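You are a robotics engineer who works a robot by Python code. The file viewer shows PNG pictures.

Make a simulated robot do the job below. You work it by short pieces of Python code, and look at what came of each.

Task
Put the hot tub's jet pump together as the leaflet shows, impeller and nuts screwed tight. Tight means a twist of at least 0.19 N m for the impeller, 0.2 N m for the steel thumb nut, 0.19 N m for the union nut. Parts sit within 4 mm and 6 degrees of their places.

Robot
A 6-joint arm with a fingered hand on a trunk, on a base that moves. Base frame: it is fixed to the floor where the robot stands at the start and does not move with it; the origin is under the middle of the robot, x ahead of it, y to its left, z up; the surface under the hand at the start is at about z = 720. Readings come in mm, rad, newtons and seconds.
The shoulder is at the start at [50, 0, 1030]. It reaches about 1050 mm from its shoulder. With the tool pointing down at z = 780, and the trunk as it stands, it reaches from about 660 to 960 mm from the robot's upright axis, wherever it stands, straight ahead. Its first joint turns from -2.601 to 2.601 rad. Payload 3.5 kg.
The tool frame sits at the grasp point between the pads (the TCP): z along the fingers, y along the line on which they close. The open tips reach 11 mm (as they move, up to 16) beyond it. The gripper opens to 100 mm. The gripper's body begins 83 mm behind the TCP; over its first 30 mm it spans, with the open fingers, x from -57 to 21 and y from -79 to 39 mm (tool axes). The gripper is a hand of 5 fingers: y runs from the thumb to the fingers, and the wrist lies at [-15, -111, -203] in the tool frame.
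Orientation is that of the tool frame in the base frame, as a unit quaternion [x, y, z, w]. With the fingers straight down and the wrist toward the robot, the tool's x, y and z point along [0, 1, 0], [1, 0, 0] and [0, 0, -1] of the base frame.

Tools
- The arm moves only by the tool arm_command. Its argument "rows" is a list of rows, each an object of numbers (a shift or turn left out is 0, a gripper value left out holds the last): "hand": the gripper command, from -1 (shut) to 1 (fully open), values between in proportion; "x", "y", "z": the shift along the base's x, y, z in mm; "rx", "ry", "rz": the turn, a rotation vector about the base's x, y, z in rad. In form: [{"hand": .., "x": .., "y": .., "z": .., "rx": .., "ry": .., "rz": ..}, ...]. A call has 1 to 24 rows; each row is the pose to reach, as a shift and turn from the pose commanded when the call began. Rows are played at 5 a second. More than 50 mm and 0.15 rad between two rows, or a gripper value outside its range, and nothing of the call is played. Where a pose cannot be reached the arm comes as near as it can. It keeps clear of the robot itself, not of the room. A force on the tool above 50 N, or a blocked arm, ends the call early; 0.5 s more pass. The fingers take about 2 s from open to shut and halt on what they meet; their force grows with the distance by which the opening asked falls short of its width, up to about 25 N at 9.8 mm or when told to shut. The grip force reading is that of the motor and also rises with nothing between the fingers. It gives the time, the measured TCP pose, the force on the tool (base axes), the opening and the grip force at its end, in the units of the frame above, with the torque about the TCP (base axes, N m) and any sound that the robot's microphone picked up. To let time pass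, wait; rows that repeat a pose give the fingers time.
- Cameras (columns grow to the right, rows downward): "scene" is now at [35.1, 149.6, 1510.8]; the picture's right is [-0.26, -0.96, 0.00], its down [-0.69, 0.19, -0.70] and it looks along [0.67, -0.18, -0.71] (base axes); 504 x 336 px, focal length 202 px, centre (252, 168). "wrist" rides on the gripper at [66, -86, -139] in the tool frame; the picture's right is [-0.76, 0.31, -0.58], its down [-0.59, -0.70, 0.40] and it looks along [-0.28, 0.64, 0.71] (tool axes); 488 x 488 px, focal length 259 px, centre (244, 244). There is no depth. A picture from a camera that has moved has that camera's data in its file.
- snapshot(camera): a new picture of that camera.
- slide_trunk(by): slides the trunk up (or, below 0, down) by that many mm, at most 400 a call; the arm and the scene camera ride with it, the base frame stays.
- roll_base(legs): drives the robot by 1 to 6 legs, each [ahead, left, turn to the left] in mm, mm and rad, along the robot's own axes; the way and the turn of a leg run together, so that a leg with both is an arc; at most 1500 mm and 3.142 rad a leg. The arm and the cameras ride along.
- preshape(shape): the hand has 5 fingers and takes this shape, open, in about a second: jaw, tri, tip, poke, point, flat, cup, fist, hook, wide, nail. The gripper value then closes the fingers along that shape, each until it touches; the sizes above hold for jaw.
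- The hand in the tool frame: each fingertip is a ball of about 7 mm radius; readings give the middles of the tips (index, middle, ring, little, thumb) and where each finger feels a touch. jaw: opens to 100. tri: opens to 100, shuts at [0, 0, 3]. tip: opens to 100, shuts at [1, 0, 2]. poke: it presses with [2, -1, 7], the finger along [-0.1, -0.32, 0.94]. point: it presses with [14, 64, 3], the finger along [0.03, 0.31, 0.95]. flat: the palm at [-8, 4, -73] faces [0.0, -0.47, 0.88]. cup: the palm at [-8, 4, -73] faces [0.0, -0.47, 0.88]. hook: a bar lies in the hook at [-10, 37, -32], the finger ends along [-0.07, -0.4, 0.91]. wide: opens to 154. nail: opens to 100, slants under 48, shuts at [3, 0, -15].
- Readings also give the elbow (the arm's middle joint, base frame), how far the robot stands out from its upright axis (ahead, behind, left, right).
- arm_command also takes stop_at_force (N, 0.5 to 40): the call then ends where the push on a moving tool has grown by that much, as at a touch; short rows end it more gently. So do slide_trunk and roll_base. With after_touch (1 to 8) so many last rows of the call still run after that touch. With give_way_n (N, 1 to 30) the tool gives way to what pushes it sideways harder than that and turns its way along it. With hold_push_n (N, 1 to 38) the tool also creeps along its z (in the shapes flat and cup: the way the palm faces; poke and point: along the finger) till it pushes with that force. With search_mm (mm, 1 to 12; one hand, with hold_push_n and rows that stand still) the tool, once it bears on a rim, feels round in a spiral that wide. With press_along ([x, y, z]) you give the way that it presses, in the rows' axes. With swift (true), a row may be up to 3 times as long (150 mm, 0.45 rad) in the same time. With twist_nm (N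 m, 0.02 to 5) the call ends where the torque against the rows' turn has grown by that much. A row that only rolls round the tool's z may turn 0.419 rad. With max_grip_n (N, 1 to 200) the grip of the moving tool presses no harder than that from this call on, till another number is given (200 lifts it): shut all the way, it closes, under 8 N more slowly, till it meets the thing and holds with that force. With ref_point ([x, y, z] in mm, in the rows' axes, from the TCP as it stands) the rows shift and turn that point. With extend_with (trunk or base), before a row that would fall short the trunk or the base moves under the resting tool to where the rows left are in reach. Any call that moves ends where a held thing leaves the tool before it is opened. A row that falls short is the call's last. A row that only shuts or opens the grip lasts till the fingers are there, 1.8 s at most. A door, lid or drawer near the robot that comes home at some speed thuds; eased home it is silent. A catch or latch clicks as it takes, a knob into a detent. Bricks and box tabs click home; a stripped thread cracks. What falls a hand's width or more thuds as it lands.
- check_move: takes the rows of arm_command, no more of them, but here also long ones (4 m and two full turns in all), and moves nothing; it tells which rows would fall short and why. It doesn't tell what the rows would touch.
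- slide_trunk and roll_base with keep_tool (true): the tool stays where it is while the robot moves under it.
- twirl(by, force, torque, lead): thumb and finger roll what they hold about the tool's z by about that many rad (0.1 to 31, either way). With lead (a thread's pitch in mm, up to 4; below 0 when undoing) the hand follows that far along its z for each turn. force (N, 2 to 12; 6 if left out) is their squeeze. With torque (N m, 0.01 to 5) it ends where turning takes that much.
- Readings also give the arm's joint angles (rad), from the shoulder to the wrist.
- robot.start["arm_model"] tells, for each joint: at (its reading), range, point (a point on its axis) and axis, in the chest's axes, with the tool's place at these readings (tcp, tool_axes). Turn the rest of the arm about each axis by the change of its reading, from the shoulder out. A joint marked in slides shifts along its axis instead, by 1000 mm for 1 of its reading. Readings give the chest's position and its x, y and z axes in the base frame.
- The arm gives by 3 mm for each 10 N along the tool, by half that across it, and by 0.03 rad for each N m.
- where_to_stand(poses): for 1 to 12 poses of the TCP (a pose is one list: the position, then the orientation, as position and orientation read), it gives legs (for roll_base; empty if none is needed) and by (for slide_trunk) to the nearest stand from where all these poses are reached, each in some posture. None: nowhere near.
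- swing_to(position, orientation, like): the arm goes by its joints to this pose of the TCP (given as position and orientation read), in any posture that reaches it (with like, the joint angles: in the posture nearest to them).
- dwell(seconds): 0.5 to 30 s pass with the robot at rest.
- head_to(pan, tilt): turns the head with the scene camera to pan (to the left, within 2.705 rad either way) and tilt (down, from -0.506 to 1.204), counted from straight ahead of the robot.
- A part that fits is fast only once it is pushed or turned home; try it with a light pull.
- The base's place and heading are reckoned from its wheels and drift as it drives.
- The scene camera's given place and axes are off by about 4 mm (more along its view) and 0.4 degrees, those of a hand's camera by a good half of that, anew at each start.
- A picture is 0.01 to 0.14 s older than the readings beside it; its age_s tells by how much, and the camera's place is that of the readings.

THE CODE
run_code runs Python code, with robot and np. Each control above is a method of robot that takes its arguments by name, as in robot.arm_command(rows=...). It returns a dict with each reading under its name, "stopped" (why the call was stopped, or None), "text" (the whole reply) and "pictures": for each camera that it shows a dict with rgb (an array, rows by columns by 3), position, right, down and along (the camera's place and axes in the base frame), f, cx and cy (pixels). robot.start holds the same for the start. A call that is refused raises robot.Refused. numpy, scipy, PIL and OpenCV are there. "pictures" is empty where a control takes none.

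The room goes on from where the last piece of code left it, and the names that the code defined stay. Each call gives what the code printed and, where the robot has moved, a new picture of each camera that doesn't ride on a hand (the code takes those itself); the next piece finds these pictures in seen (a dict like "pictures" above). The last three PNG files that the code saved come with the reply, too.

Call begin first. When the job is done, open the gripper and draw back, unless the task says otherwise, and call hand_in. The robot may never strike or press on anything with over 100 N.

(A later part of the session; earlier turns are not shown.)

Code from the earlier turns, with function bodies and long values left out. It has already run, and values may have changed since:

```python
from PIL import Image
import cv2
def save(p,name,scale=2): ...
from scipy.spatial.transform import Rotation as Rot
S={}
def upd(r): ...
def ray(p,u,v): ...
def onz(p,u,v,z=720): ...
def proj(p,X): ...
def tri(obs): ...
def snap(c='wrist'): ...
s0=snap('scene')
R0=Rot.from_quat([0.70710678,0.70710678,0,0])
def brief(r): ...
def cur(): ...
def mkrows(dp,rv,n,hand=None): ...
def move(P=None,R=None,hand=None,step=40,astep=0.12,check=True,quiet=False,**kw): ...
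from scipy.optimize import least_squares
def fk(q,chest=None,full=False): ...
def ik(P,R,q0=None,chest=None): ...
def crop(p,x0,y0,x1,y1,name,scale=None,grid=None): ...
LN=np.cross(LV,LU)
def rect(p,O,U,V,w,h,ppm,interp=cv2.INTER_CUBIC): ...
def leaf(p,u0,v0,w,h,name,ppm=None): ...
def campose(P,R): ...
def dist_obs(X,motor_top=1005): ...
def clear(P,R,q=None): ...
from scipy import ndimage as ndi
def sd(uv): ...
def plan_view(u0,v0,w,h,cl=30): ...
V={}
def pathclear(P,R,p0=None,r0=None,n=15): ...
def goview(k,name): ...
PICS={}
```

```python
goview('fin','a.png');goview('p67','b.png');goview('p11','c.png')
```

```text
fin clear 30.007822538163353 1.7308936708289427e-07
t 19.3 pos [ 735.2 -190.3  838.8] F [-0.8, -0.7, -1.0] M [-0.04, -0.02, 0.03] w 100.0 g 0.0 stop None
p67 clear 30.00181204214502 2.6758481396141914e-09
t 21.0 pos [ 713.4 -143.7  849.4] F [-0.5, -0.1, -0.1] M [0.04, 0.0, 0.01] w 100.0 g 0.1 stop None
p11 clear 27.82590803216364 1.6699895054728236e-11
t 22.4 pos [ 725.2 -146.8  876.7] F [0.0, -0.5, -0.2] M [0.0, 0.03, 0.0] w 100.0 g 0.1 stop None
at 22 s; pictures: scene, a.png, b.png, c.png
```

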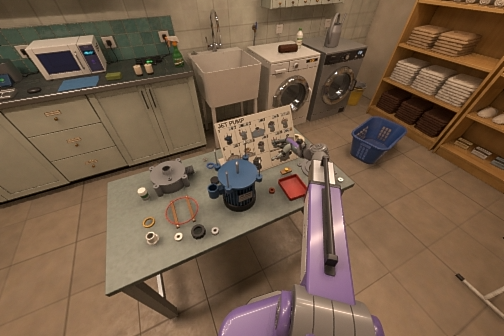

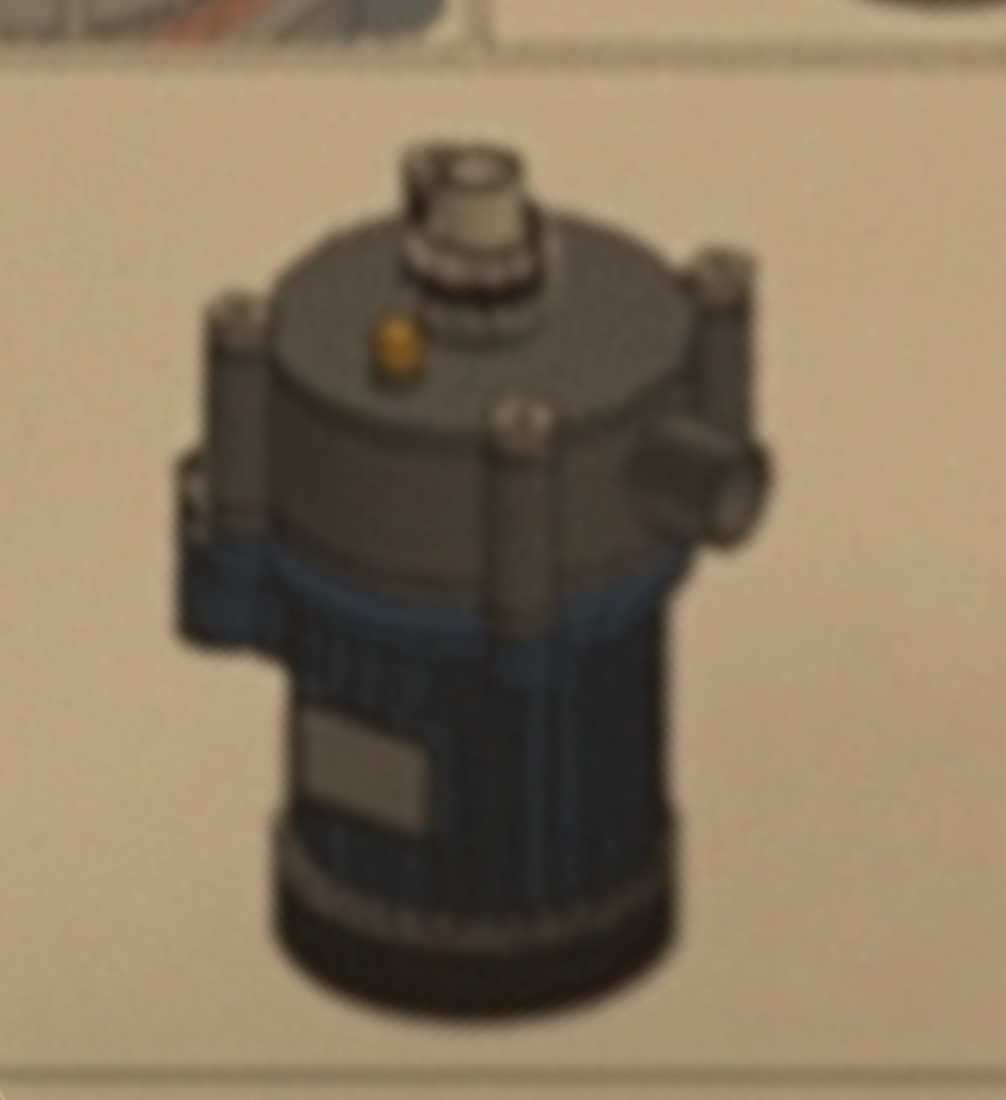

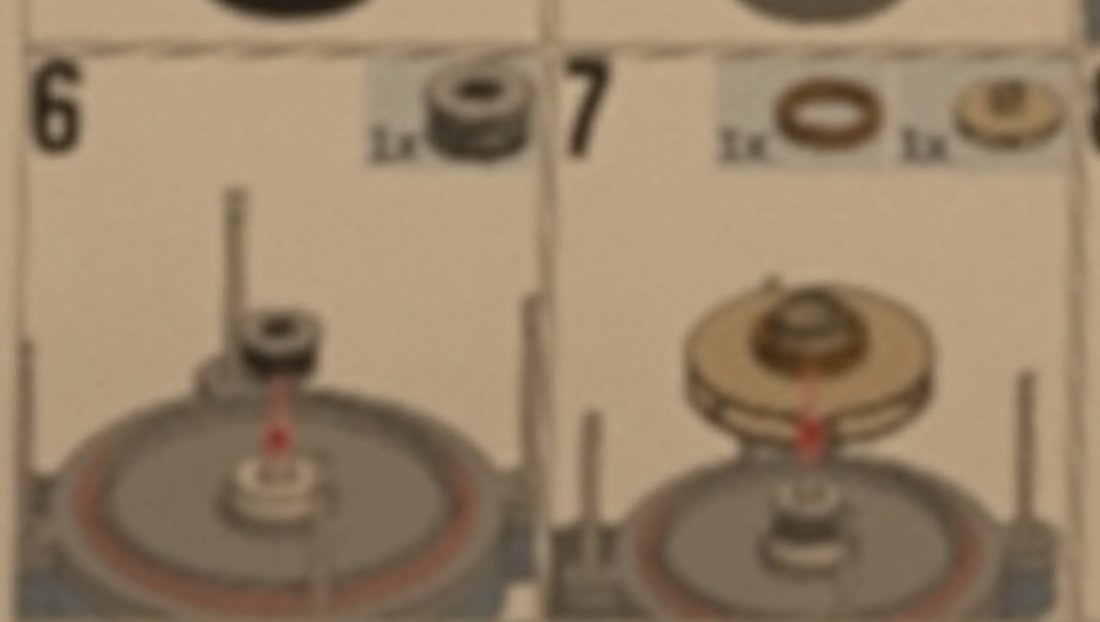

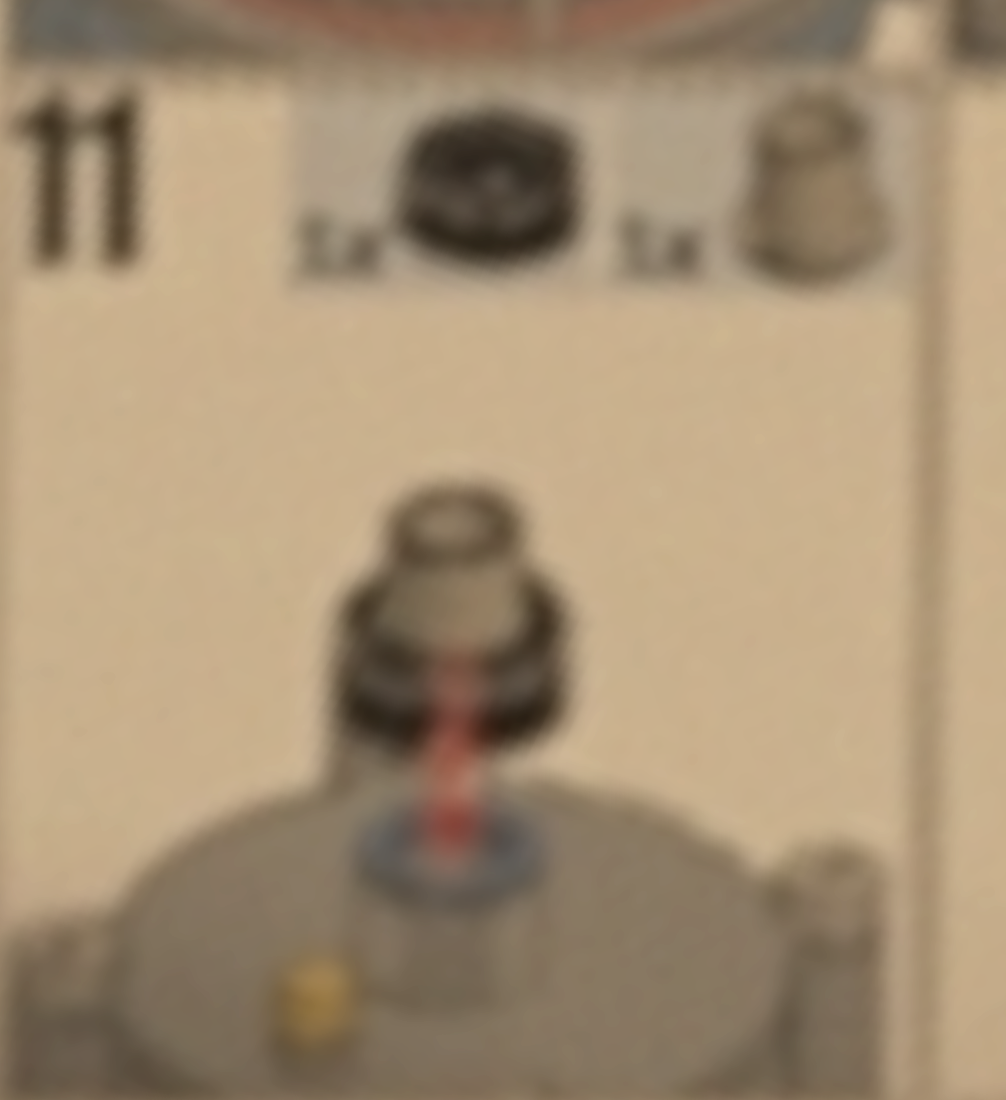

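```python
p,r0=cur()
P1=np.array([690,-230,900.]);print(pathclear(P1,r0))
P2=np.array([690,-260,1080.]);print(pathclear(P2,R0,P1,r0))
move(P1,r0,quiet=True);move(P2,R0)
def Rz(deg): return Rot.from_euler('z',deg,degrees=True)
def topv(p,x0,y0,w,h,name,z=722,ppm=None,gain=1.2,grid=50,marks=None):
    # top view: picture up = +x, picture left = +y ; (x0,y0) centre
    ppm=ppm or 1000/max(w,h)
    O=np.array([x0+h/2,y0+w/2,z],float)
    im=rect(p,O,np.array([0,-1.,0]),np.array([-1.,0,0]),w,h,ppm)
    im=np.ascontiguousarray(np.clip(im.astype(float)*gain,0,255).astype(np.uint8))
    if grid:
        for x in np.arange(np.ceil((x0-h/2)/grid)*grid,x0+h/2,grid):
            v=int(round((O[0]-x)*ppm));cv2.line(im,(0,v),(12,v),(255,255,0),1);cv2.putText(im,'%d'%x,(14,v+4),0,0.4,(255,255,0),1)
            for y in np.arange(np.ceil((y0-w/2)/grid)*grid,y0+w/2,grid):
                u=int(round((O[1]-y)*ppm));cv2.circle(im,(u,v),1,(255,255,0),-1)
        for y in np.arange(np.ceil((y0-w/2)/grid)*grid,y0+w/2,grid):
            u=int(round((O[1]-y)*ppm));cv2.line(im,(u,0),(u,12),(255,255,0),1);cv2.putText(im,'%d'%y,(u-14,24),0,0.4,(255,255,0),1)
    if marks is not None:
        for m in marks:
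            c=(int(round((O[1]-m[1])*ppm*16)),int(round((O[0]-m[0])*ppm*16)));cv2.circle(im,c,int(m[2]*ppm*16),(0,255,255),1,cv2.LINE_AA,4)
    if name: Image.fromarray(im).save(name)
    return im
P3=np.array([860,-330,1090.]);R3=Rz(-10)*Rot.from_rotvec([0,0.25,0])*R0;print(pathclear(P3,R3))
move(P3,R3)
w2=snap();save(w2,'w.png');topv(w2,800,-200,800,600,'a.png')
```

```text
(np.float64(30.66529259591472), np.float64(7.242555401020153e-12))
(np.float64(83.55217071199593), np.float64(8.825722896918665e-08))
t 25.8 pos [ 689.4 -259.5 1083. ] F [0.1, -0.3, 0.1] M [-0.02, 0.0, 0.02] w 100.0 g 0.1 stop None
(np.float64(77.3815701377662), np.float64(37.14531110956326))
t 27.1 pos [ 821.3 -313.9 1084.2] F [-0.9, -0.1, 0.4] M [0.03, 0.02, -0.01] w 100.0 g 0.0 stop None
at 27 s; pictures: scene, w.png, a.png
```

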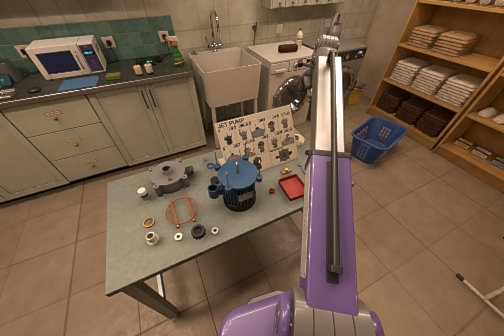

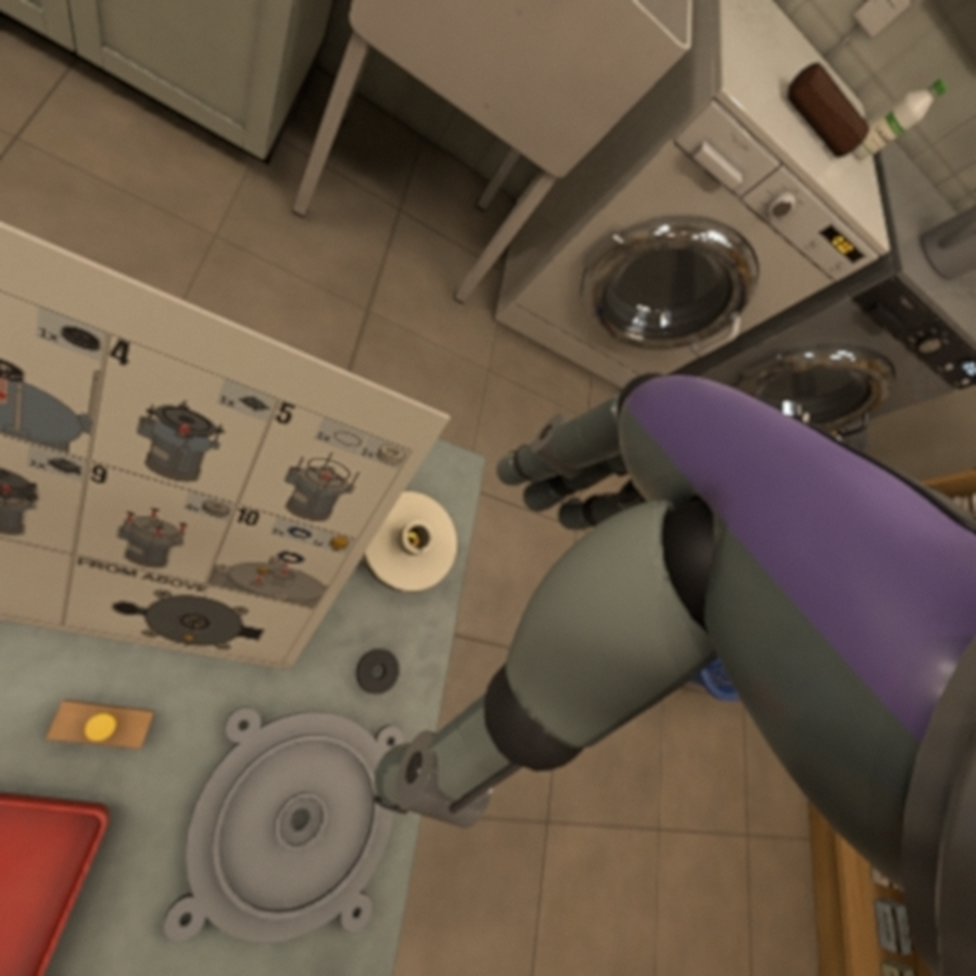

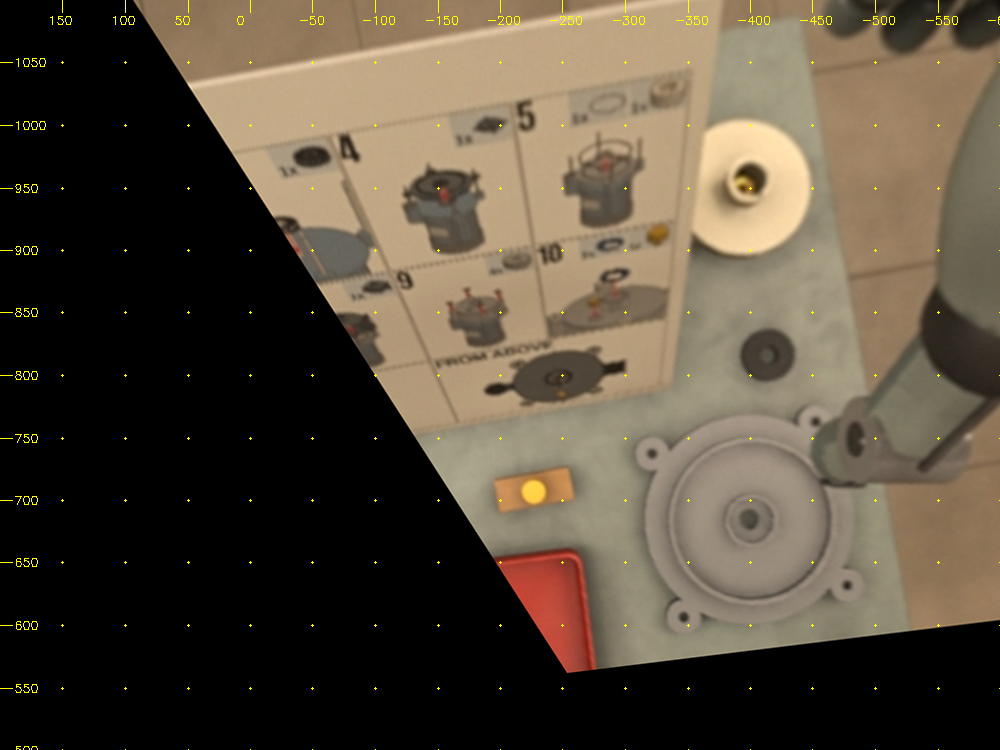

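```python
def go(P,R,cl=20,**kw):
    P=np.array(P,float);c,e=pathclear(P,R)
    assert c>cl and e<2,(c,e)
    return move(P,R,**kw)
go([880,-100,1090],Rz(-5)*R0)
go([930,100,1090],Rz(0)*R0)
w3=snap();save(w3,'w.png')
go([800,300,1090],Rz(15)*R0)
w4=snap();save(w4,'a.png')
go([600,330,1050],Rz(25)*R0)
w5=snap();save(w5,'b.png')
```

```text
Traceback (most recent call last):
  File "code13", line 6, in <module>
    go([880,-100,1090],Rz(-5)*R0)
    ~~^^^^^^^^^^^^^^^^^^^^^^^^^^^
  File "code13", line 4, in go
    assert c>cl and e<2,(c,e)
           ^^^^^^^^^^^^
AssertionError: (np.float64(80.19328576553728), np.float64(2.4806941401782128))
at 27 s; pictures: none, as the robot has not moved
```

```python
move([780,-250,1090],Rz(-10)*R0)
print(S['r']['joint angles'],S['r']['trunk travel left (down, up)'])
go([880,-100,1090],Rz(-5)*R0)
go([920,100,1090],Rz(0)*R0)
w3=snap();save(w3,'w.png')
go([800,300,1090],Rz(15)*R0)
w4=snap();save(w4,'a.png')
go([600,330,1050],Rz(25)*R0)
w5=snap();save(w5,'b.png')
```

```text
t 28.1 pos [ 781.1 -249.4 1091.4] F [0.8, -0.4, -0.6] M [0.01, 0.01, 0.0] w 100.0 g 0.1 stop None
[0.38, 1.948, 0.0, 0.234, 0.129, -1.309, -0.19] [-525.0, 185.0]
t 30.3 pos [ 880.7 -100.  1087. ] F [-0.4, -0.4, -0.3] M [-0.01, -0.01, 0.03] w 100.0 g 0.1 stop None
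t 31.9 pos [ 918.4   99.7 1089.8] F [-0.3, 0.3, 0.3] M [-0.01, -0.02, -0.02] w 100.0 g 0.0 stop None
t 33.6 pos [ 801.3  300.8 1091.4] F [0.3, -0.1, -0.7] M [-0.03, -0.01, 0.03] w 100.0 g 0.0 stop None
t 35.5 pos [ 597.9  329.9 1054.1] F [-0.1, 0.1, 0.4] M [0.02, 0.01, -0.01] w 100.0 g 0.1 stop None
at 35 s; pictures: scene, w.png, a.png, b.png
```

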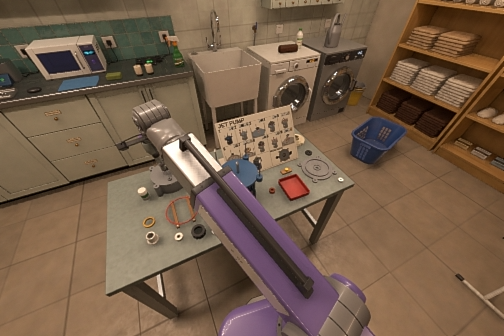

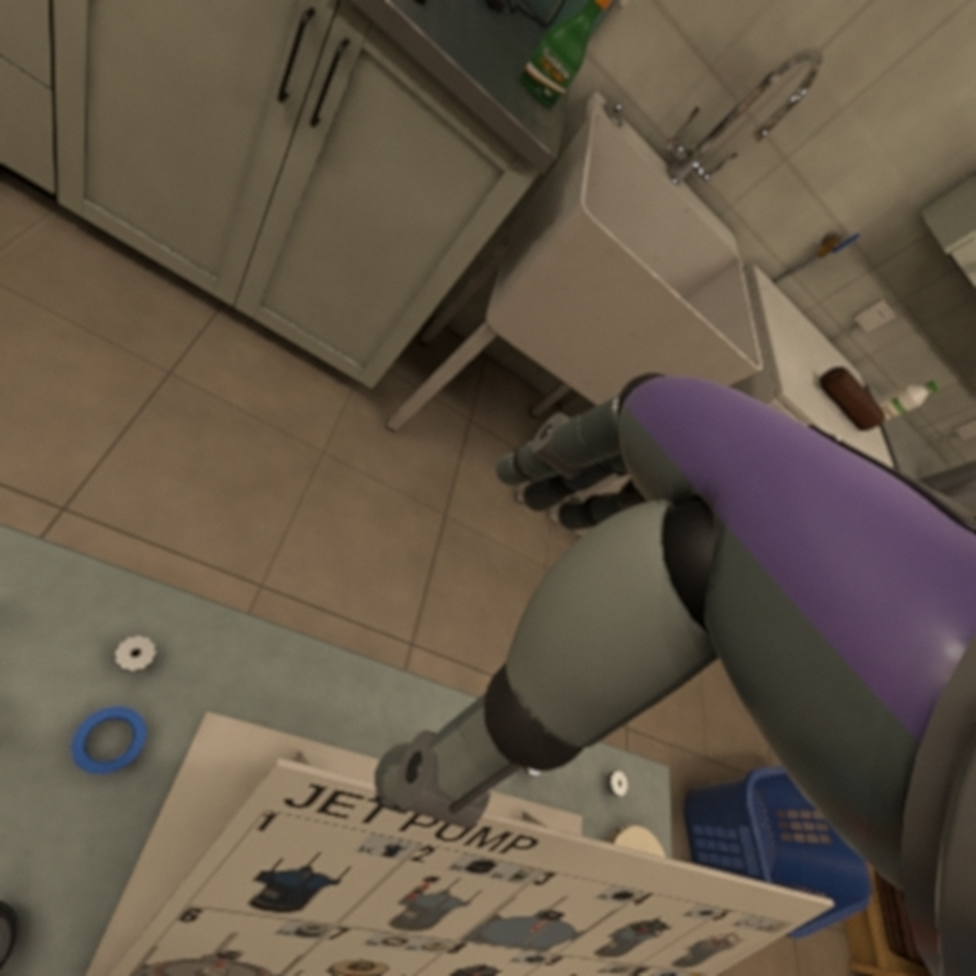

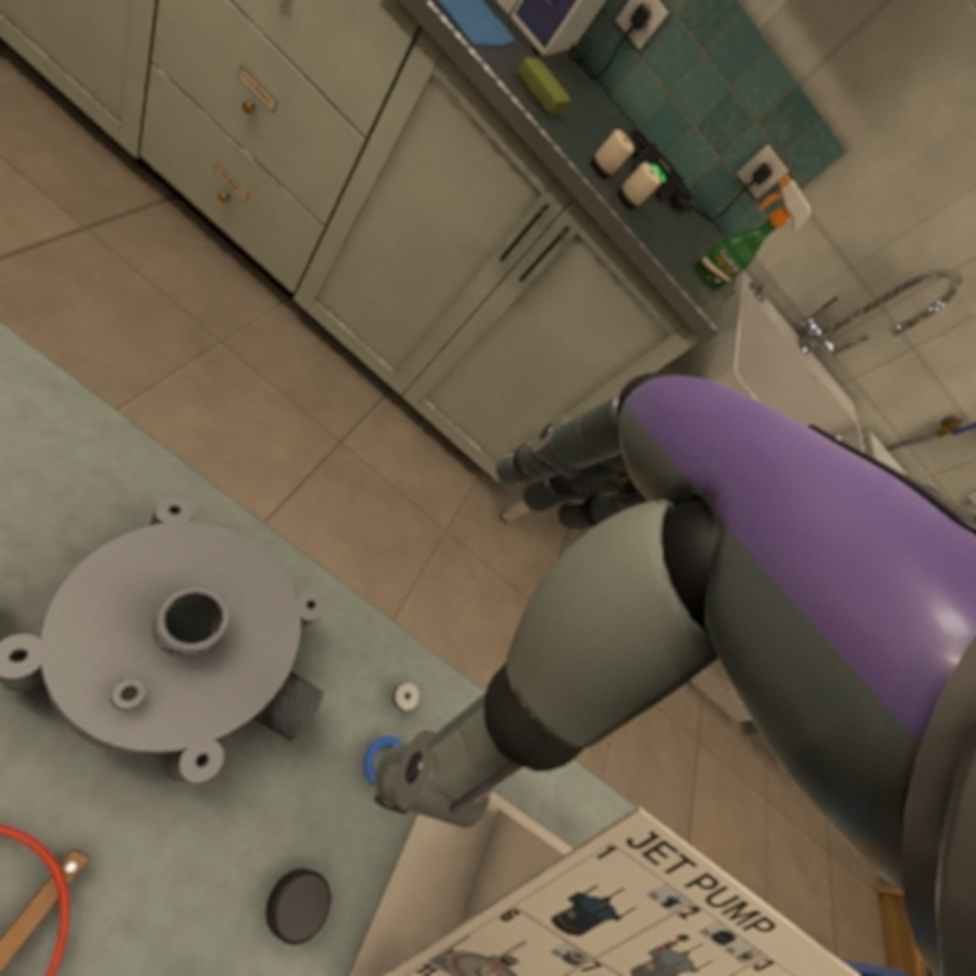

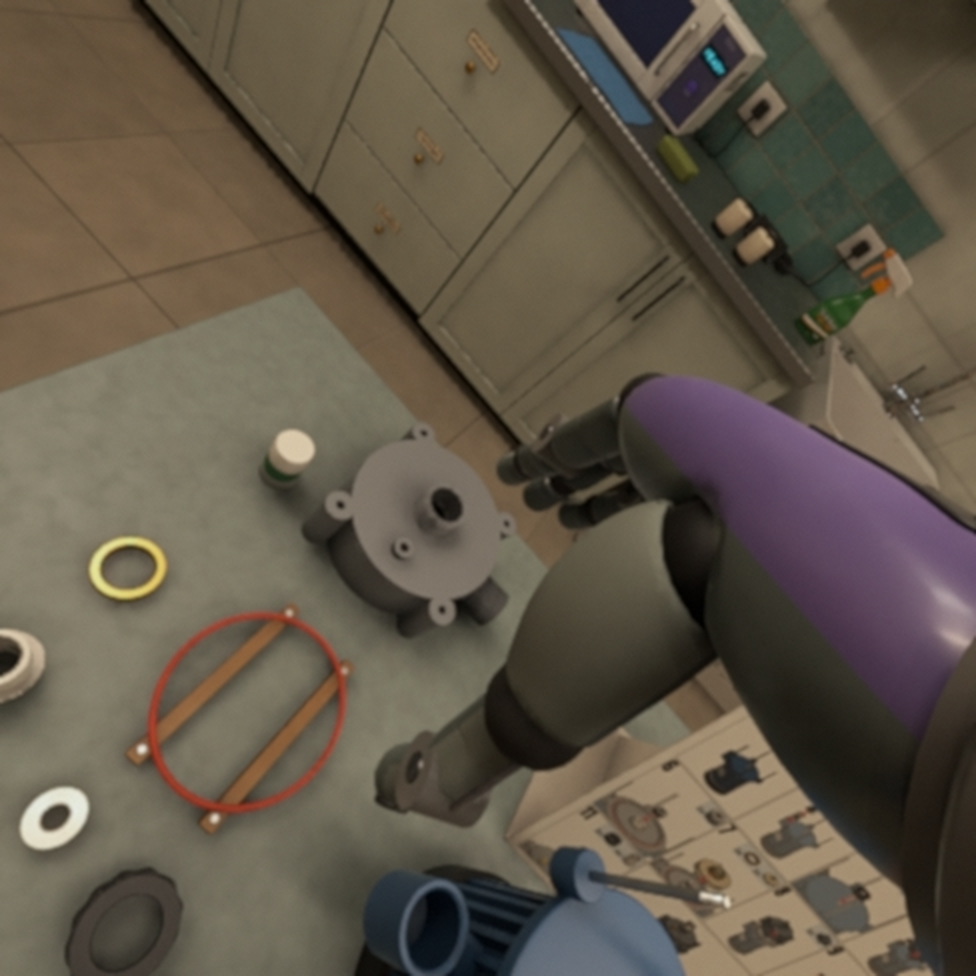

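```python
for n,(u,v) in dict(nA=(135,653),nC=(618,783),nD=(533,768),blue=(108,740),base1=(207,713),base2=(582,815),corner=(668,768)).items(): print(n,onz(w3,u/2,v/2,728))
go([520,330,1000],Rz(50)*Rot.from_rotvec([0,0.15,0])*R0)
w6=snap();save(w6,'w.png')
topv(w6,600,330,500,400,'a.png',z=728)
```

```text
nA [914.7 183.8 728. ]
nC [1029.5 -344.3  728. ]
nD [ 993.7 -215.6  728. ]
blue [857.9 160.1 728. ]
base1 [900.8 111.8 728. ]
base2 [ 976.8 -296.6  728. ]
corner [1082.1 -429.8  728. ]
t 37.3 pos [520.2 329.4 997.9] F [-1.5, 0.4, -0.2] M [0.0, 0.0, 0.0] w 100.0 g 0.1 stop None
at 37 s; pictures: scene, w.png, a.png
```

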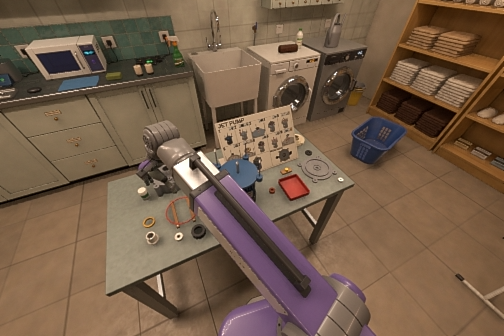

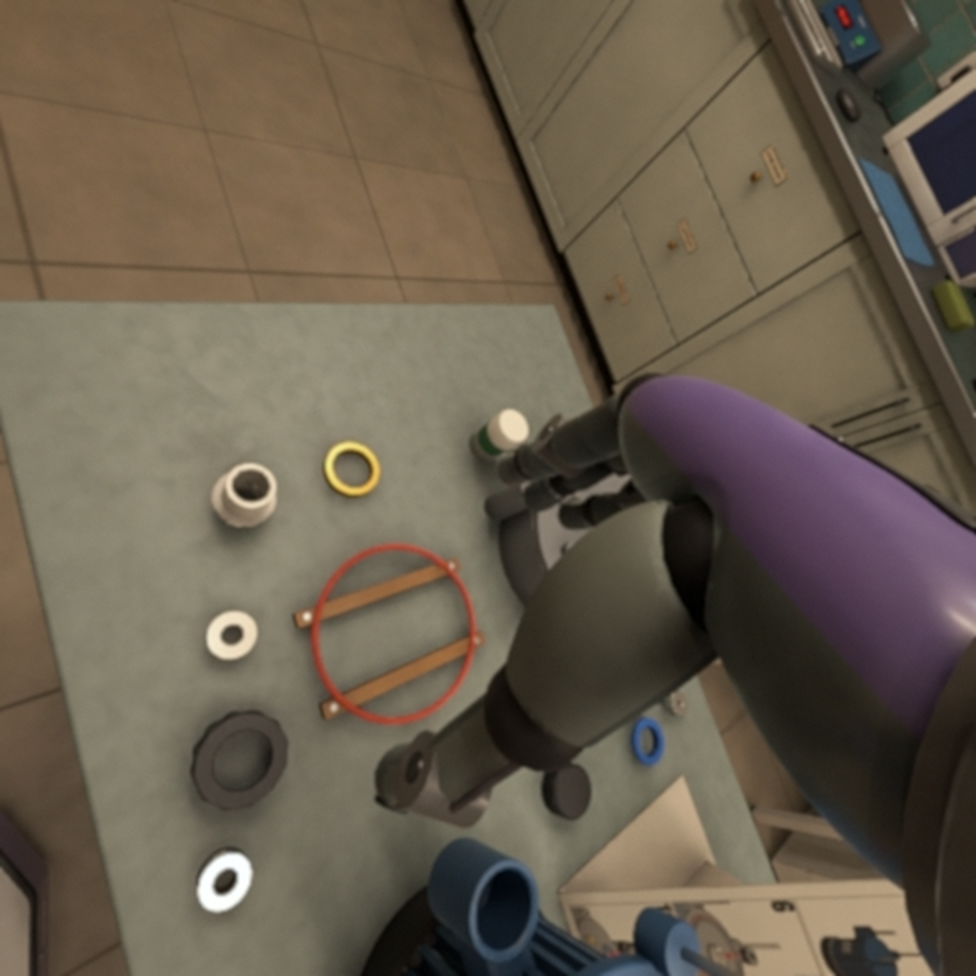

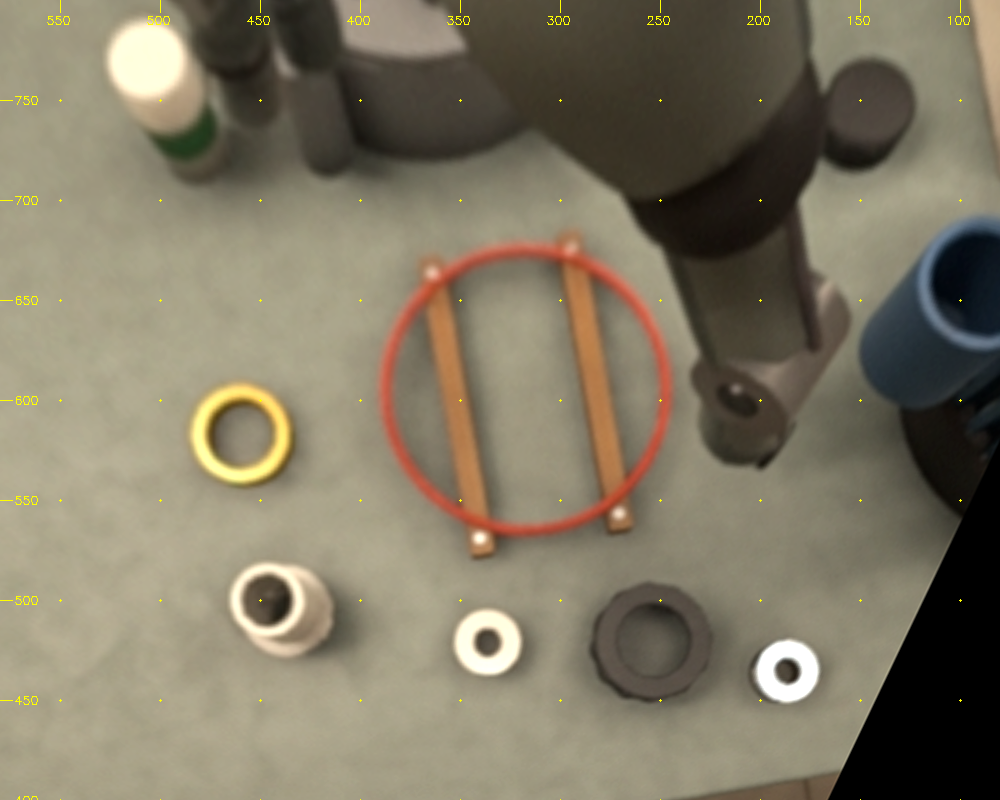

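```python
def settle(s=0.5):
    r=robot.dwell(seconds=s);upd(r);return r
def look(name=None):
    settle();p=snap();P,R=cur();p['P']=P;p['R']=R
    if name: save(p,name)
    return p
def goto(P,R,cl=20,tol=0.4,**kw):
    P=np.array(P,float)
    if cl is not None:
        c,e=pathclear(P,R);assert c>cl and e<3,(c,e)
    r=move(P,R,quiet=True,**kw)
    if r['stopped']: return r
    r=settle()
    p,r0=cur();return r
p=look();print(p['P'],p['R'].inv().apply(p['position']-p['P']),p['R'].inv().apply(np.array([p['right'],p['down'],p['along']])).round(4).tolist())
CAL=[p]
tgt=np.array([545,380,730.])
for yaw,pitch,d,uv in [(90,0.0,330,(120,300)),(60,0.2,300,(150,220)),(20,0.1,330,(110,300)),(-20,0.0,340,(110,330)),(120,0.,360,(130,280))]:
    R=Rz(yaw)*Rot.from_rotvec([0,pitch,0])*R0
    c=campose(np.zeros(3),R);o,dd=ray(c,*uv);P=tgt-dd*d-o
    q,e=ik(P,R);print(yaw,P,q.round(2).tolist(),round(e,1),clear(P,R,q))
```

```text
[520.1 329.4 997.9] [  65.2  -86.9 -138.2] [[-0.7567, 0.3058, -0.5778], [-0.5883, -0.7039, 0.398], [-0.285, 0.6411, 0.7126]]
90 [597.6 367.4 904.5] [-0.43, 1.7, 0.0, 0.14, 0.59, -1.42, -1.15] 0.0 24.057461939340442
60 [585.5 291.4 852.5] [-0.41, 1.65, 0.0, 0.08, 0.27, -1.29, -0.66] 0.0 -0.4841298208428242
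20 [575.2 325.9 906.2] [-0.56, 1.74, 0.0, 0.05, -0.12, -1.2, 0.22] 0.0 70.63985825608012
-20 [545.2 335.8 921.8] [-0.75, 1.75, 0.0, 0.06, -0.57, -1.44, 1.08] 0.0 68.76480964772313
120 [616.8 368.1 924.4] [-0.41, 1.71, 0.0, 0.22, 0.65, -1.75, -1.57] 0.0 28.120762148957454
at 38 s; pictures: scene
```

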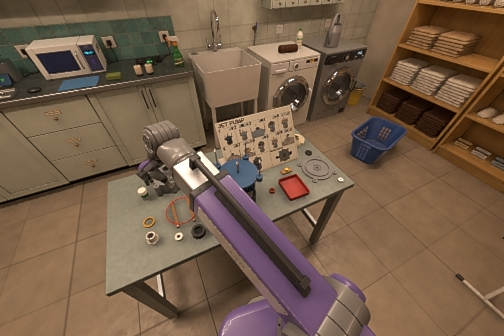

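```python
CP=p['R'].inv().apply(p['position']-p['P']);CR=p['R'].inv().apply(np.array([p['right'],p['down'],p['along']]))
tgt=np.array([545,400,730.])
for yaw,pitch,d,uv in [(90,0.0,345,(120,300)),(120,0.,360,(130,280)),(60,0.2,370,(150,220)),(20,0.1,330,(110,300)),(-20,0.0,340,(110,330)),(-50,0.0,340,(110,330))]:
    R=Rz(yaw)*Rot.from_rotvec([0,pitch,0])*R0
    c=campose(np.zeros(3),R);o,dd=ray(c,*uv);P=tgt-dd*d-o
    print(P,pathclear(P,R))
    goto(P,R);CAL.append(look());print(CAL[-1]['P'])
ims=[topv(p,545,380,300,300,None,z=728,ppm=1.3) for p in CAL[1:]]
Image.fromarray(np.vstack([np.hstack(ims[:3]),np.hstack(ims[3:6])])).save('a.png')
```

```text
[595.  382.4 920.2] (np.float64(39.85599926407984), np.float64(1.8575348052131787e-07))
[597.4 382.6 920.2]
[615.2 386.8 926. ] (np.float64(33.93272236633676), np.float64(7.666287412371419e-07))
[602.  383.6 920.2]
[573.1 287.5 918.9] (np.float64(9.319859595564566), np.float64(2.265988507479619e-06))
Traceback (most recent call last):
  File "code17", line 8, in <module>
    goto(P,R);CAL.append(look());print(CAL[-1]['P'])
    ~~~~^^^^^
  File "code16", line 11, in goto
    c,e=pathclear(P,R);assert c>cl and e<3,(c,e)
                              ^^^^^^^^^^^^
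AssertionError: (np.float64(9.319859595564566), np.float64(2.265988507479619e-06))
at 42 s; pictures: scene
```

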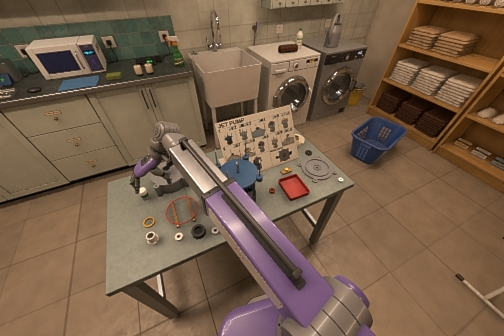

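```python
print(S['r']['text'])
p,r0=cur();print((r0*R0.inv()).as_rotvec(degrees=True))
R=Rz(120)*R0
print(robot.check_move(rows=mkrows(np.array([615,387,926])-p,(R*r0.inv()).as_rotvec(),4))['text'])
```

```text
time: 42.4
position: [602.0, 383.6, 920.2]
orientation: [-0.074, 0.997, -0.001, -0.002]
ft_force: [-0.1, 1.1, 0.1]
mean force: [0.36, -0.47, -0.28]
moment: [0.0, -0.03, 0.0]
gripper_width: 100.0
grip_force: 0.0
shape: jaw
fingertips: [[4.9, 54.7, -0.7], [-11.1, 56.7, 3.3], [-28.1, 57.1, -0.2], [-42.1, 53.7, -20.3], [0.0, -57.9, 2.9]]
joint angles: [-0.44, 1.717, 0.0, 0.171, 0.618, -1.518, -1.248]
elbow: [545.0, 234.6, 1112.9]
trunk travel left (down, up): [-525.0, 185.0]
robot x, y, heading: [0.9, -0.6, -0.0]
stands out: [687.0, 310.0, 456.0, 310.0]
chest position: [1.0, 1.5, 1029.9]
chest axes: [[1.0, 0.0, -0.0008], [0.0, 1.0, -0.0014], [0.0008, 0.0014, 1.0]]
head pan, tilt: [-0.267, 0.796]
[ 0.1  0.3 98.5]
would fall short: row 1, 2, 3, 4 (row 1: the arm would meet the robot's body; short by 4.0 mm and 0.087 rad; the last pose is in reach with the trunk moved by 100.0 mm; with extend_with the robot looks for a place from which the rows are in reach)
fingertips at the last pose, as now bent (base frame): [[582.0, 432.0, 927.0], [595.0, 442.0, 923.0], [610.0, 450.0, 927.0], [625.0, 455.0, 948.0], [644.0, 337.0, 924.0]]
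at 42 s; pictures: scene
```

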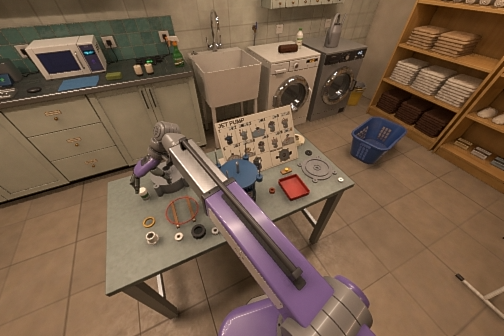

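```python
KNOWN=('time','position','orientation','ft_force','mean force','moment','gripper_width','grip_force','shape','fingertips','joint angles','elbow','trunk travel','robot x','stands out','chest ','head pan')
def extra(r):
    return [l for l in r['text'].split('\n') if not l.startswith(KNOWN)]
def brief(r):
    upd(r)
    print('t',r.get('time'),'pos',np.round(r['position'],1),'F',r.get('mean force',r['ft_force']),'M',r['moment'],'w',r['gripper_width'],'g',r['grip_force'],'stop',r['stopped'],extra(r))
def move(P=None,R=None,hand=None,step=40,astep=0.12,check=True,quiet=False,**kw):
    p,r0=cur()
    P=p if P is None else np.array(P,float);R=r0 if R is None else R
    dp=P-p;rv=(R*r0.inv()).as_rotvec()
    n=int(max(1,np.ceil(np.linalg.norm(dp)/step),np.ceil(np.linalg.norm(rv)/astep)))
    if n>24:
        f=20/n
        r=move(p+dp*f,Rot.from_rotvec(rv*f)*r0,hand,step,astep,check,True,**kw)
        if r is None or r['stopped']: return r
        settle()
        return move(P,R,hand,step,astep,check,quiet,**kw)
    rows=mkrows(dp,rv,n,hand)
    if check:
        c=robot.check_move(rows=rows)['text']
        if not c.startswith('every row'): raise RuntimeError(c)
    r=robot.arm_command(rows=rows,**kw);upd(r)
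    if not quiet or r['stopped'] or [e for e in extra(r) if 'touch' not in e]: brief(r)
    return r
for yaw,pitch,d,uv in [(60,0.1,370,(130,260)),(20,0.1,330,(110,300)),(-20,0.0,340,(110,330)),(-50,0.0,340,(110,330))]:
    R=Rz(yaw)*Rot.from_rotvec([0,pitch,0])*R0
    c=campose(np.zeros(3),R);o,dd=ray(c,*uv);P=tgt-dd*d-o
    print(P,pathclear(P,R))
    goto(P,R);CAL.append(look());print(CAL[-1]['P'],(CAL[-1]['R']*R.inv()).as_rotvec(degrees=True))
ims=[topv(p,545,380,300,300,None,z=728,ppm=1.3) for p in CAL[1:]]
Image.fromarray(np.vstack([np.hstack(ims[:3]),np.hstack(ims[3:6])])).save('a.png')
```

```text
[580.2 322.5 933. ] (np.float64(36.072147545595925), np.float64(2.265988507479619e-06))
t 44.1 pos [579.1 321.9 933.2] F [0.1, -0.5, 0.4] M [-0.01, -0.02, 0.01] w 100.0 g 0.0 stop None ["joints allow a turn about the tool's z of: [2.269, -0.349]"]
[579.2 321.9 933.1] [ 0.1 -0.1 -0. ]
[574.3 347.6 907.7] (np.float64(43.424115619094806), np.float64(6.847162190236175e-07))
t 47.2 pos [574.5 347.3 907.2] F [0.4, 0.5, -0.8] M [0.03, -0.01, -0.02] w 100.0 g 0.2 stop None ["joints allow a turn about the tool's z of: [1.571, -1.222]"]
[574.6 347.1 907.3] [-0.  -0.2 -0. ]
[545.5 357.8 923.1] (np.float64(90.67321922224033), np.float64(1.7836102255659922e-08))
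t 49.7 pos [547.1 357.5 924.8] F [-0.2, 0.9, -0.6] M [0.01, 0.02, 0.01] w 100.0 g 0.0 stop None ["joints allow a turn about the tool's z of: [0.873, -1.92]"]
[547.2 357.6 924.7] [-0.2  0.   0.3]
[524.3 363.2 923.1] (np.float64(88.1200490175957), np.float64(5.589401324103824e-07))
t 52.1 pos [523.6 366.  922.3] F [0.2, 0.5, 0.3] M [0.05, 0.0, 0.01] w 100.0 g 0.0 stop None ["joints allow a turn about the tool's z of: [0.349, -2.443]"]
[523.6 366.  922.2] [-0.1 -0.1 -0.4]
at 53 s; pictures: scene, a.png
```

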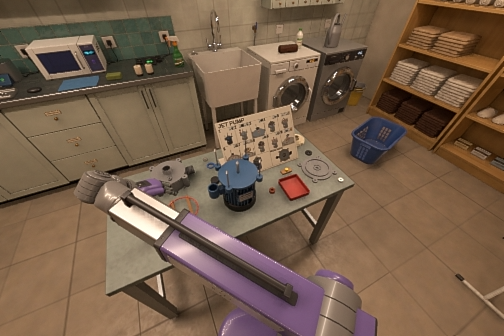

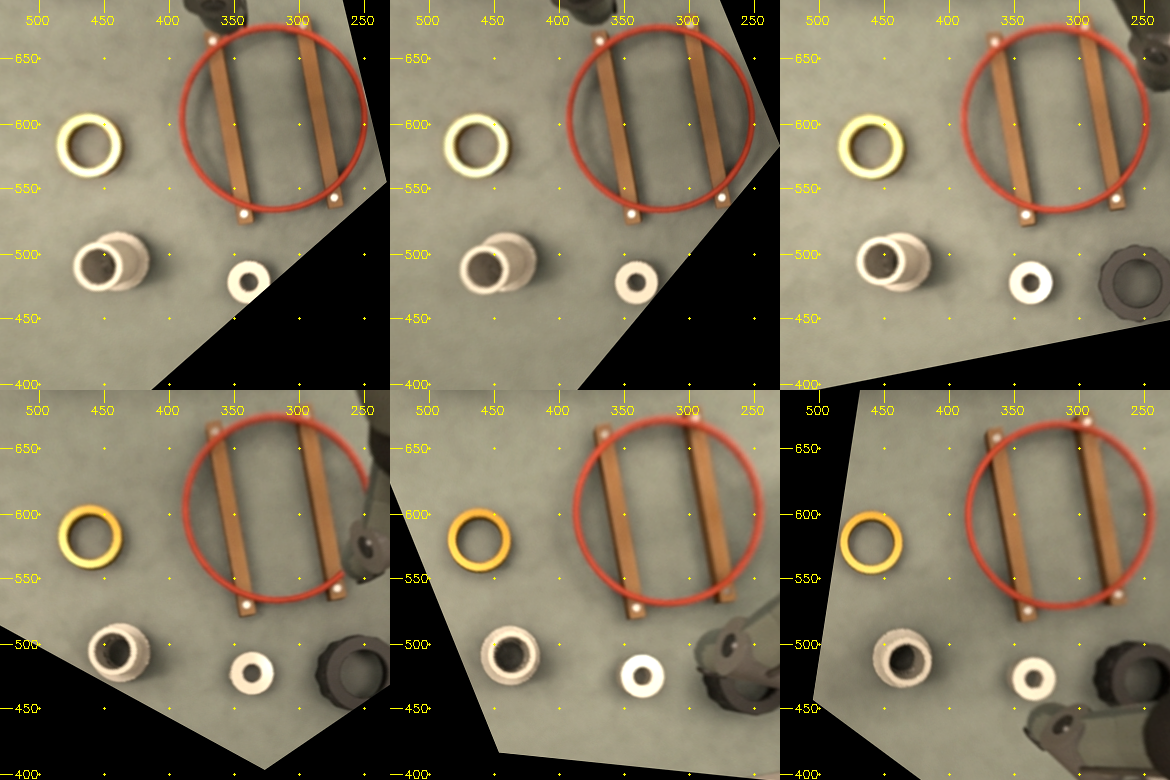

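```python
def chan(p,kind):
    a=p['rgb'].astype(np.float32)
    if kind=='red': return a[...,0]-a[...,1]
    if kind=='yel': return a[...,0]-a[...,2]
    if kind=='blue': return a[...,2]-a[...,0]
    return a.mean(2)
def samp(im,uv): return ndi.map_coordinates(im,[uv[...,1]-0.5,uv[...,0]-0.5],order=3,mode='nearest')
def circ_pts(p,c,r,kind='gray',mode='ridge',w=5,n=48,thr=8,angs=None,usemask=True):
    im=chan(p,kind);out=[]
    angs=np.linspace(0,2*np.pi,n,endpoint=False) if angs is None else np.radians(angs)
    t=np.arange(-w,w+.01,0.1)
    D=np.stack([np.cos(angs),np.sin(angs),0*angs],-1)
    X=np.array(c,float)+D[:,None,:]*(r+t)[None,:,None]
    UV=proj(p,X);PR=samp(im,UV)
    for k in range(len(angs)):
        uv=UV[k]
        if uv.min()<2 or uv.max()>486: continue
        if usemask and sd(uv[[0,-1]]).min()<-6: continue
        pr=PR[k]
        if mode=='ridge':
            b=np.linspace(pr[:5].mean(),pr[-5:].mean(),len(pr));y=pr-b
            if y.max()<thr: continue
            y=np.maximum(y-0.5*y.max(),0);i=(y*np.arange(len(y))).sum()/y.sum()
        else:
            g=ndi.gaussian_filter1d(pr,3,order=1)*(1 if mode=='up' else -1)*10
            j=np.argmax(g)
            if j<3 or j>len(g)-4 or g[j]<thr: continue
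            i=j
        out.append([np.interp(i,np.arange(len(t)),uv[:,0]),np.interp(i,np.arange(len(t)),uv[:,1])])
    return np.array(out).reshape(-1,2)
def onz_many(p,uv,z):
    d=np.array(p['along'])+np.outer((uv[:,0]-p['cx'])/p['f'],p['right'])+np.outer((uv[:,1]-p['cy'])/p['f'],p['down'])
    o=np.array(p['position']);return o+d*((z-o[2])/d[:,2])[:,None]
def fitc(p,c,r,fixr=False,it=2,**kw):
    c=np.array(c,float);r0=r
    for _ in range(it):
        uv=circ_pts(p,c,r,**kw)
        if len(uv)<6: return None
        X=onz_many(p,uv,c[2])
        s=least_squares(lambda x:np.hypot(X[:,0]-x[0],X[:,1]-x[1])-(r0 if fixr else x[2]),[c[0],c[1],r],loss='cauchy',f_scale=0.4)
        c[:2]=s.x[:2];r=r0 if fixr else s.x[2]
    res=s.fun;ok=np.abs(res)<1.2
    return dict(c=c,r=r,uv=uv[ok],n=int(ok.sum()),rms=float(np.sqrt(np.mean(res[ok]**2))))
def corr(p,x):
    q=dict(p);R=p['R'];dR=R*Rot.from_rotvec(np.array(x[3:6])/1000)*R.inv()
    q['position']=np.array(p['position'])+R.apply(x[:3])
    for k in('right','down','along'): q[k]=dR.apply(p[k])
    return q
F=[([603,318,733],70,dict(kind='red',mode='ridge',w=7,n=72,thr=25)),([581,461,725],21.5,dict(kind='yel',mode='ridge',w=8,thr=25)),([477,337,728],16.5,dict(kind='gray',mode='down',w=5,thr=8))]
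OBS=[]
for i,p in enumerate(CAL):
    for j,(c,r,kw) in enumerate(F):
        f=fitc(p,c,r,it=3,**kw)
        if f and f['n']>20: OBS.append((i,j,f['uv']));print(i,j,f['c'],round(f['r'],2),f['n'],round(f['rms'],2))
def res(x):
    out=[]
    for i,j,uv in OBS:
        c=x[6+4*j:10+4*j];X=onz_many(corr(CAL[i],x),uv,c[2]);out.append(np.hypot(X[:,0]-c[0],X[:,1]-c[1])-c[3])
    return np.r_[np.concatenate(out),x[:3]/2.5,x[3:6]/4.5]
x0=np.r_[np.zeros(6),np.concatenate([list(c)+[r] for c,r,_ in F])]
s=least_squares(res,x0,loss='soft_l1',f_scale=0.5);print(s.x[:6].round(2).tolist(),s.x[6:].reshape(-1,4),np.std(s.fun))
print(np.sqrt(np.diag(np.linalg.inv(s.jac.T@s.jac))).round(2).tolist())
```

```text
0 0 [603.1 317.3 733. ] 69.15 72 0.1
0 1 [584.1 460.4 725. ] 20.84 48 0.12
0 2 [479.  336.3 728. ] 16.37 48 0.13
1 0 [603.3 319.8 733. ] 69.17 57 0.08
1 1 [584. 462. 725.] 20.76 38 0.47
1 2 [478.2 338.8 728. ] 16.34 32 0.09
2 0 [603.3 321.8 733. ] 69.17 68 0.07
2 2 [477.9 340.7 728. ] 16.34 37 0.07
3 0 [602.3 318.3 733. ] 69.06 67 0.1
3 1 [583.  461.2 725. ] 20.87 48 0.39
3 2 [477.9 337.4 728. ] 16.31 48 0.1
4 0 [602.6 318.1 733. ] 69.48 59 0.1
4 1 [583.3 461.7 725. ] 21.04 48 0.08
4 2 [477.5 336.5 728. ] 16.38 48 0.15
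5 0 [600.4 318.6 733. ] 69.47 72 0.1
5 1 [580.9 461.8 725. ] 21.09 48 0.04
5 2 [475.2 336.2 728. ] 16.43 48 0.11
6 0 [597.9 317.7 733. ] 69.1 72 0.1
6 1 [578.6 460.1 725. ] 21.03 40 0.07
6 2 [473. 335. 728.] 16.4 48 0.12
[-0.05, -3.3, 1.74, -2.9, 6.91, -8.19] [[601.7 319.2 724.9  70.4]
 [581.5 465.2 715.3  21.5]
 [474.6 337.3 723.1  16.6]] 0.6861936523917472
[0.79, 0.65, 1.6, 2.0, 2.62, 2.31, 0.29, 0.29, 2.11, 0.3, 0.37, 0.45, 2.26, 0.14, 0.4, 0.33, 2.14, 0.11]
at 53 s; pictures: none, as the robot has not moved
```

```python
KNOWN=KNOWN+('joints allow',)
for n,(u,v) in dict(basket=(1105,488),basket2=(1065,455),wash=(930,362),wash2=(810,400),counter=(620,437),counter2=(385,497),shelf=(1108,338),shelf2=(1295,450),rack=(1378,830)).items(): print(n,onz(s0,u/3,v/3,0))
goto([560,380,1060],Rz(-20)*R0)
tgt=np.array([600,65,915.])
for yaw,pitch,d,uv in [(0,0.0,310,(110,310)),(-40,0.0,310,(110,310)),(40,0.0,310,(110,310)),(-75,0,310,(110,310)),(0,0.25,330,(130,200))]:
    R=Rz(yaw)*Rot.from_rotvec([0,pitch,0])*R0
    c=campose(np.zeros(3),R);o,dd=ray(c,*uv);P=tgt-dd*d-o
    q,e=ik(P,R);print(yaw,P,q.round(2).tolist(),round(e,1),clear(P,R,q))
```

```text
basket [ 1211.6 -1469.6     0. ]
basket2 [ 1405.8 -1440.4     0. ]
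wash [ 2124.  -1239.2     0. ]
wash2 [1991.8 -620.9    0. ]
counter [1955.7  174.9    0. ]
counter2 [1838.9 1011.2    0. ]
shelf [ 2091.2 -2154.4     0. ]
shelf2 [ 1200.1 -2308.1     0. ]
rack [   82.3 -1339.3     0. ]
0 [ 605.5   11.4 1075.7] [0.01, 2.08, 0.0, 0.03, 0.01, -1.44, -0.01] 0.0 59.68796510863126
-40 [ 569.8   20.4 1075.7] [-0.19, 2.09, 0.0, 0.02, -0.48, -1.64, 0.74] 0.0 59.68796510863126
40 [ 638.7   27.5 1075.7] [0.11, 2.02, 0.0, 0.09, 0.45, -1.54, -0.71] 0.0 59.68796510863126
-75 [ 549.7   45.8 1075.7] [-0.31, 2.05, 0.0, 0.06, -0.71, -1.98, 1.31] 0.0 59.68796510863126
0 [ 535.4  -44.5 1065.9] [0.14, 2.11, 0.0, 0.03, 0.05, -1.72, -0.12] 0.0 33.6237079238515
at 55 s; pictures: scene
```

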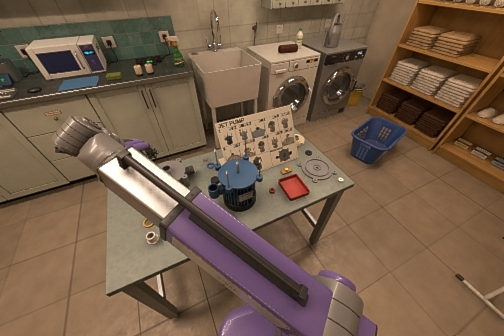

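```python
MV=[]
for yaw,pitch,d,uv in [(-60,0,310,(110,310)),(-30,0.0,310,(110,310)),(0,0.0,310,(110,310)),(40,0.0,310,(110,310))]:
    R=Rz(yaw)*Rot.from_rotvec([0,pitch,0])*R0
    c=campose(np.zeros(3),R);o,dd=ray(c,*uv);P=tgt-dd*d-o
    try:
        goto(P,R);MV.append(look());print(P,MV[-1]['P'])
    except Exception as e: print(e)
Image.fromarray(np.vstack([np.hstack([p['rgb'] for p in MV[:2]]),np.hstack([p['rgb'] for p in MV[-2:]])])).save('w.png')
ims=[topv(p,600,65,300,300,None,z=913,ppm=1.8) for p in MV]
Image.fromarray(np.vstack([np.hstack(ims[:2]),np.hstack(ims[-2:])])).save('a.png')
```

```text
[ 556.4   33.4 1075.7] [ 556.7   34.8 1074.9]
[ 578.    15.8 1075.7] [ 579.5   14.3 1076.3]
[ 605.5   11.4 1075.7] [ 603.9   11.1 1074. ]
[ 638.7   27.5 1075.7] [ 640.   28. 1077.]
at 67 s; pictures: scene, w.png, a.png
```

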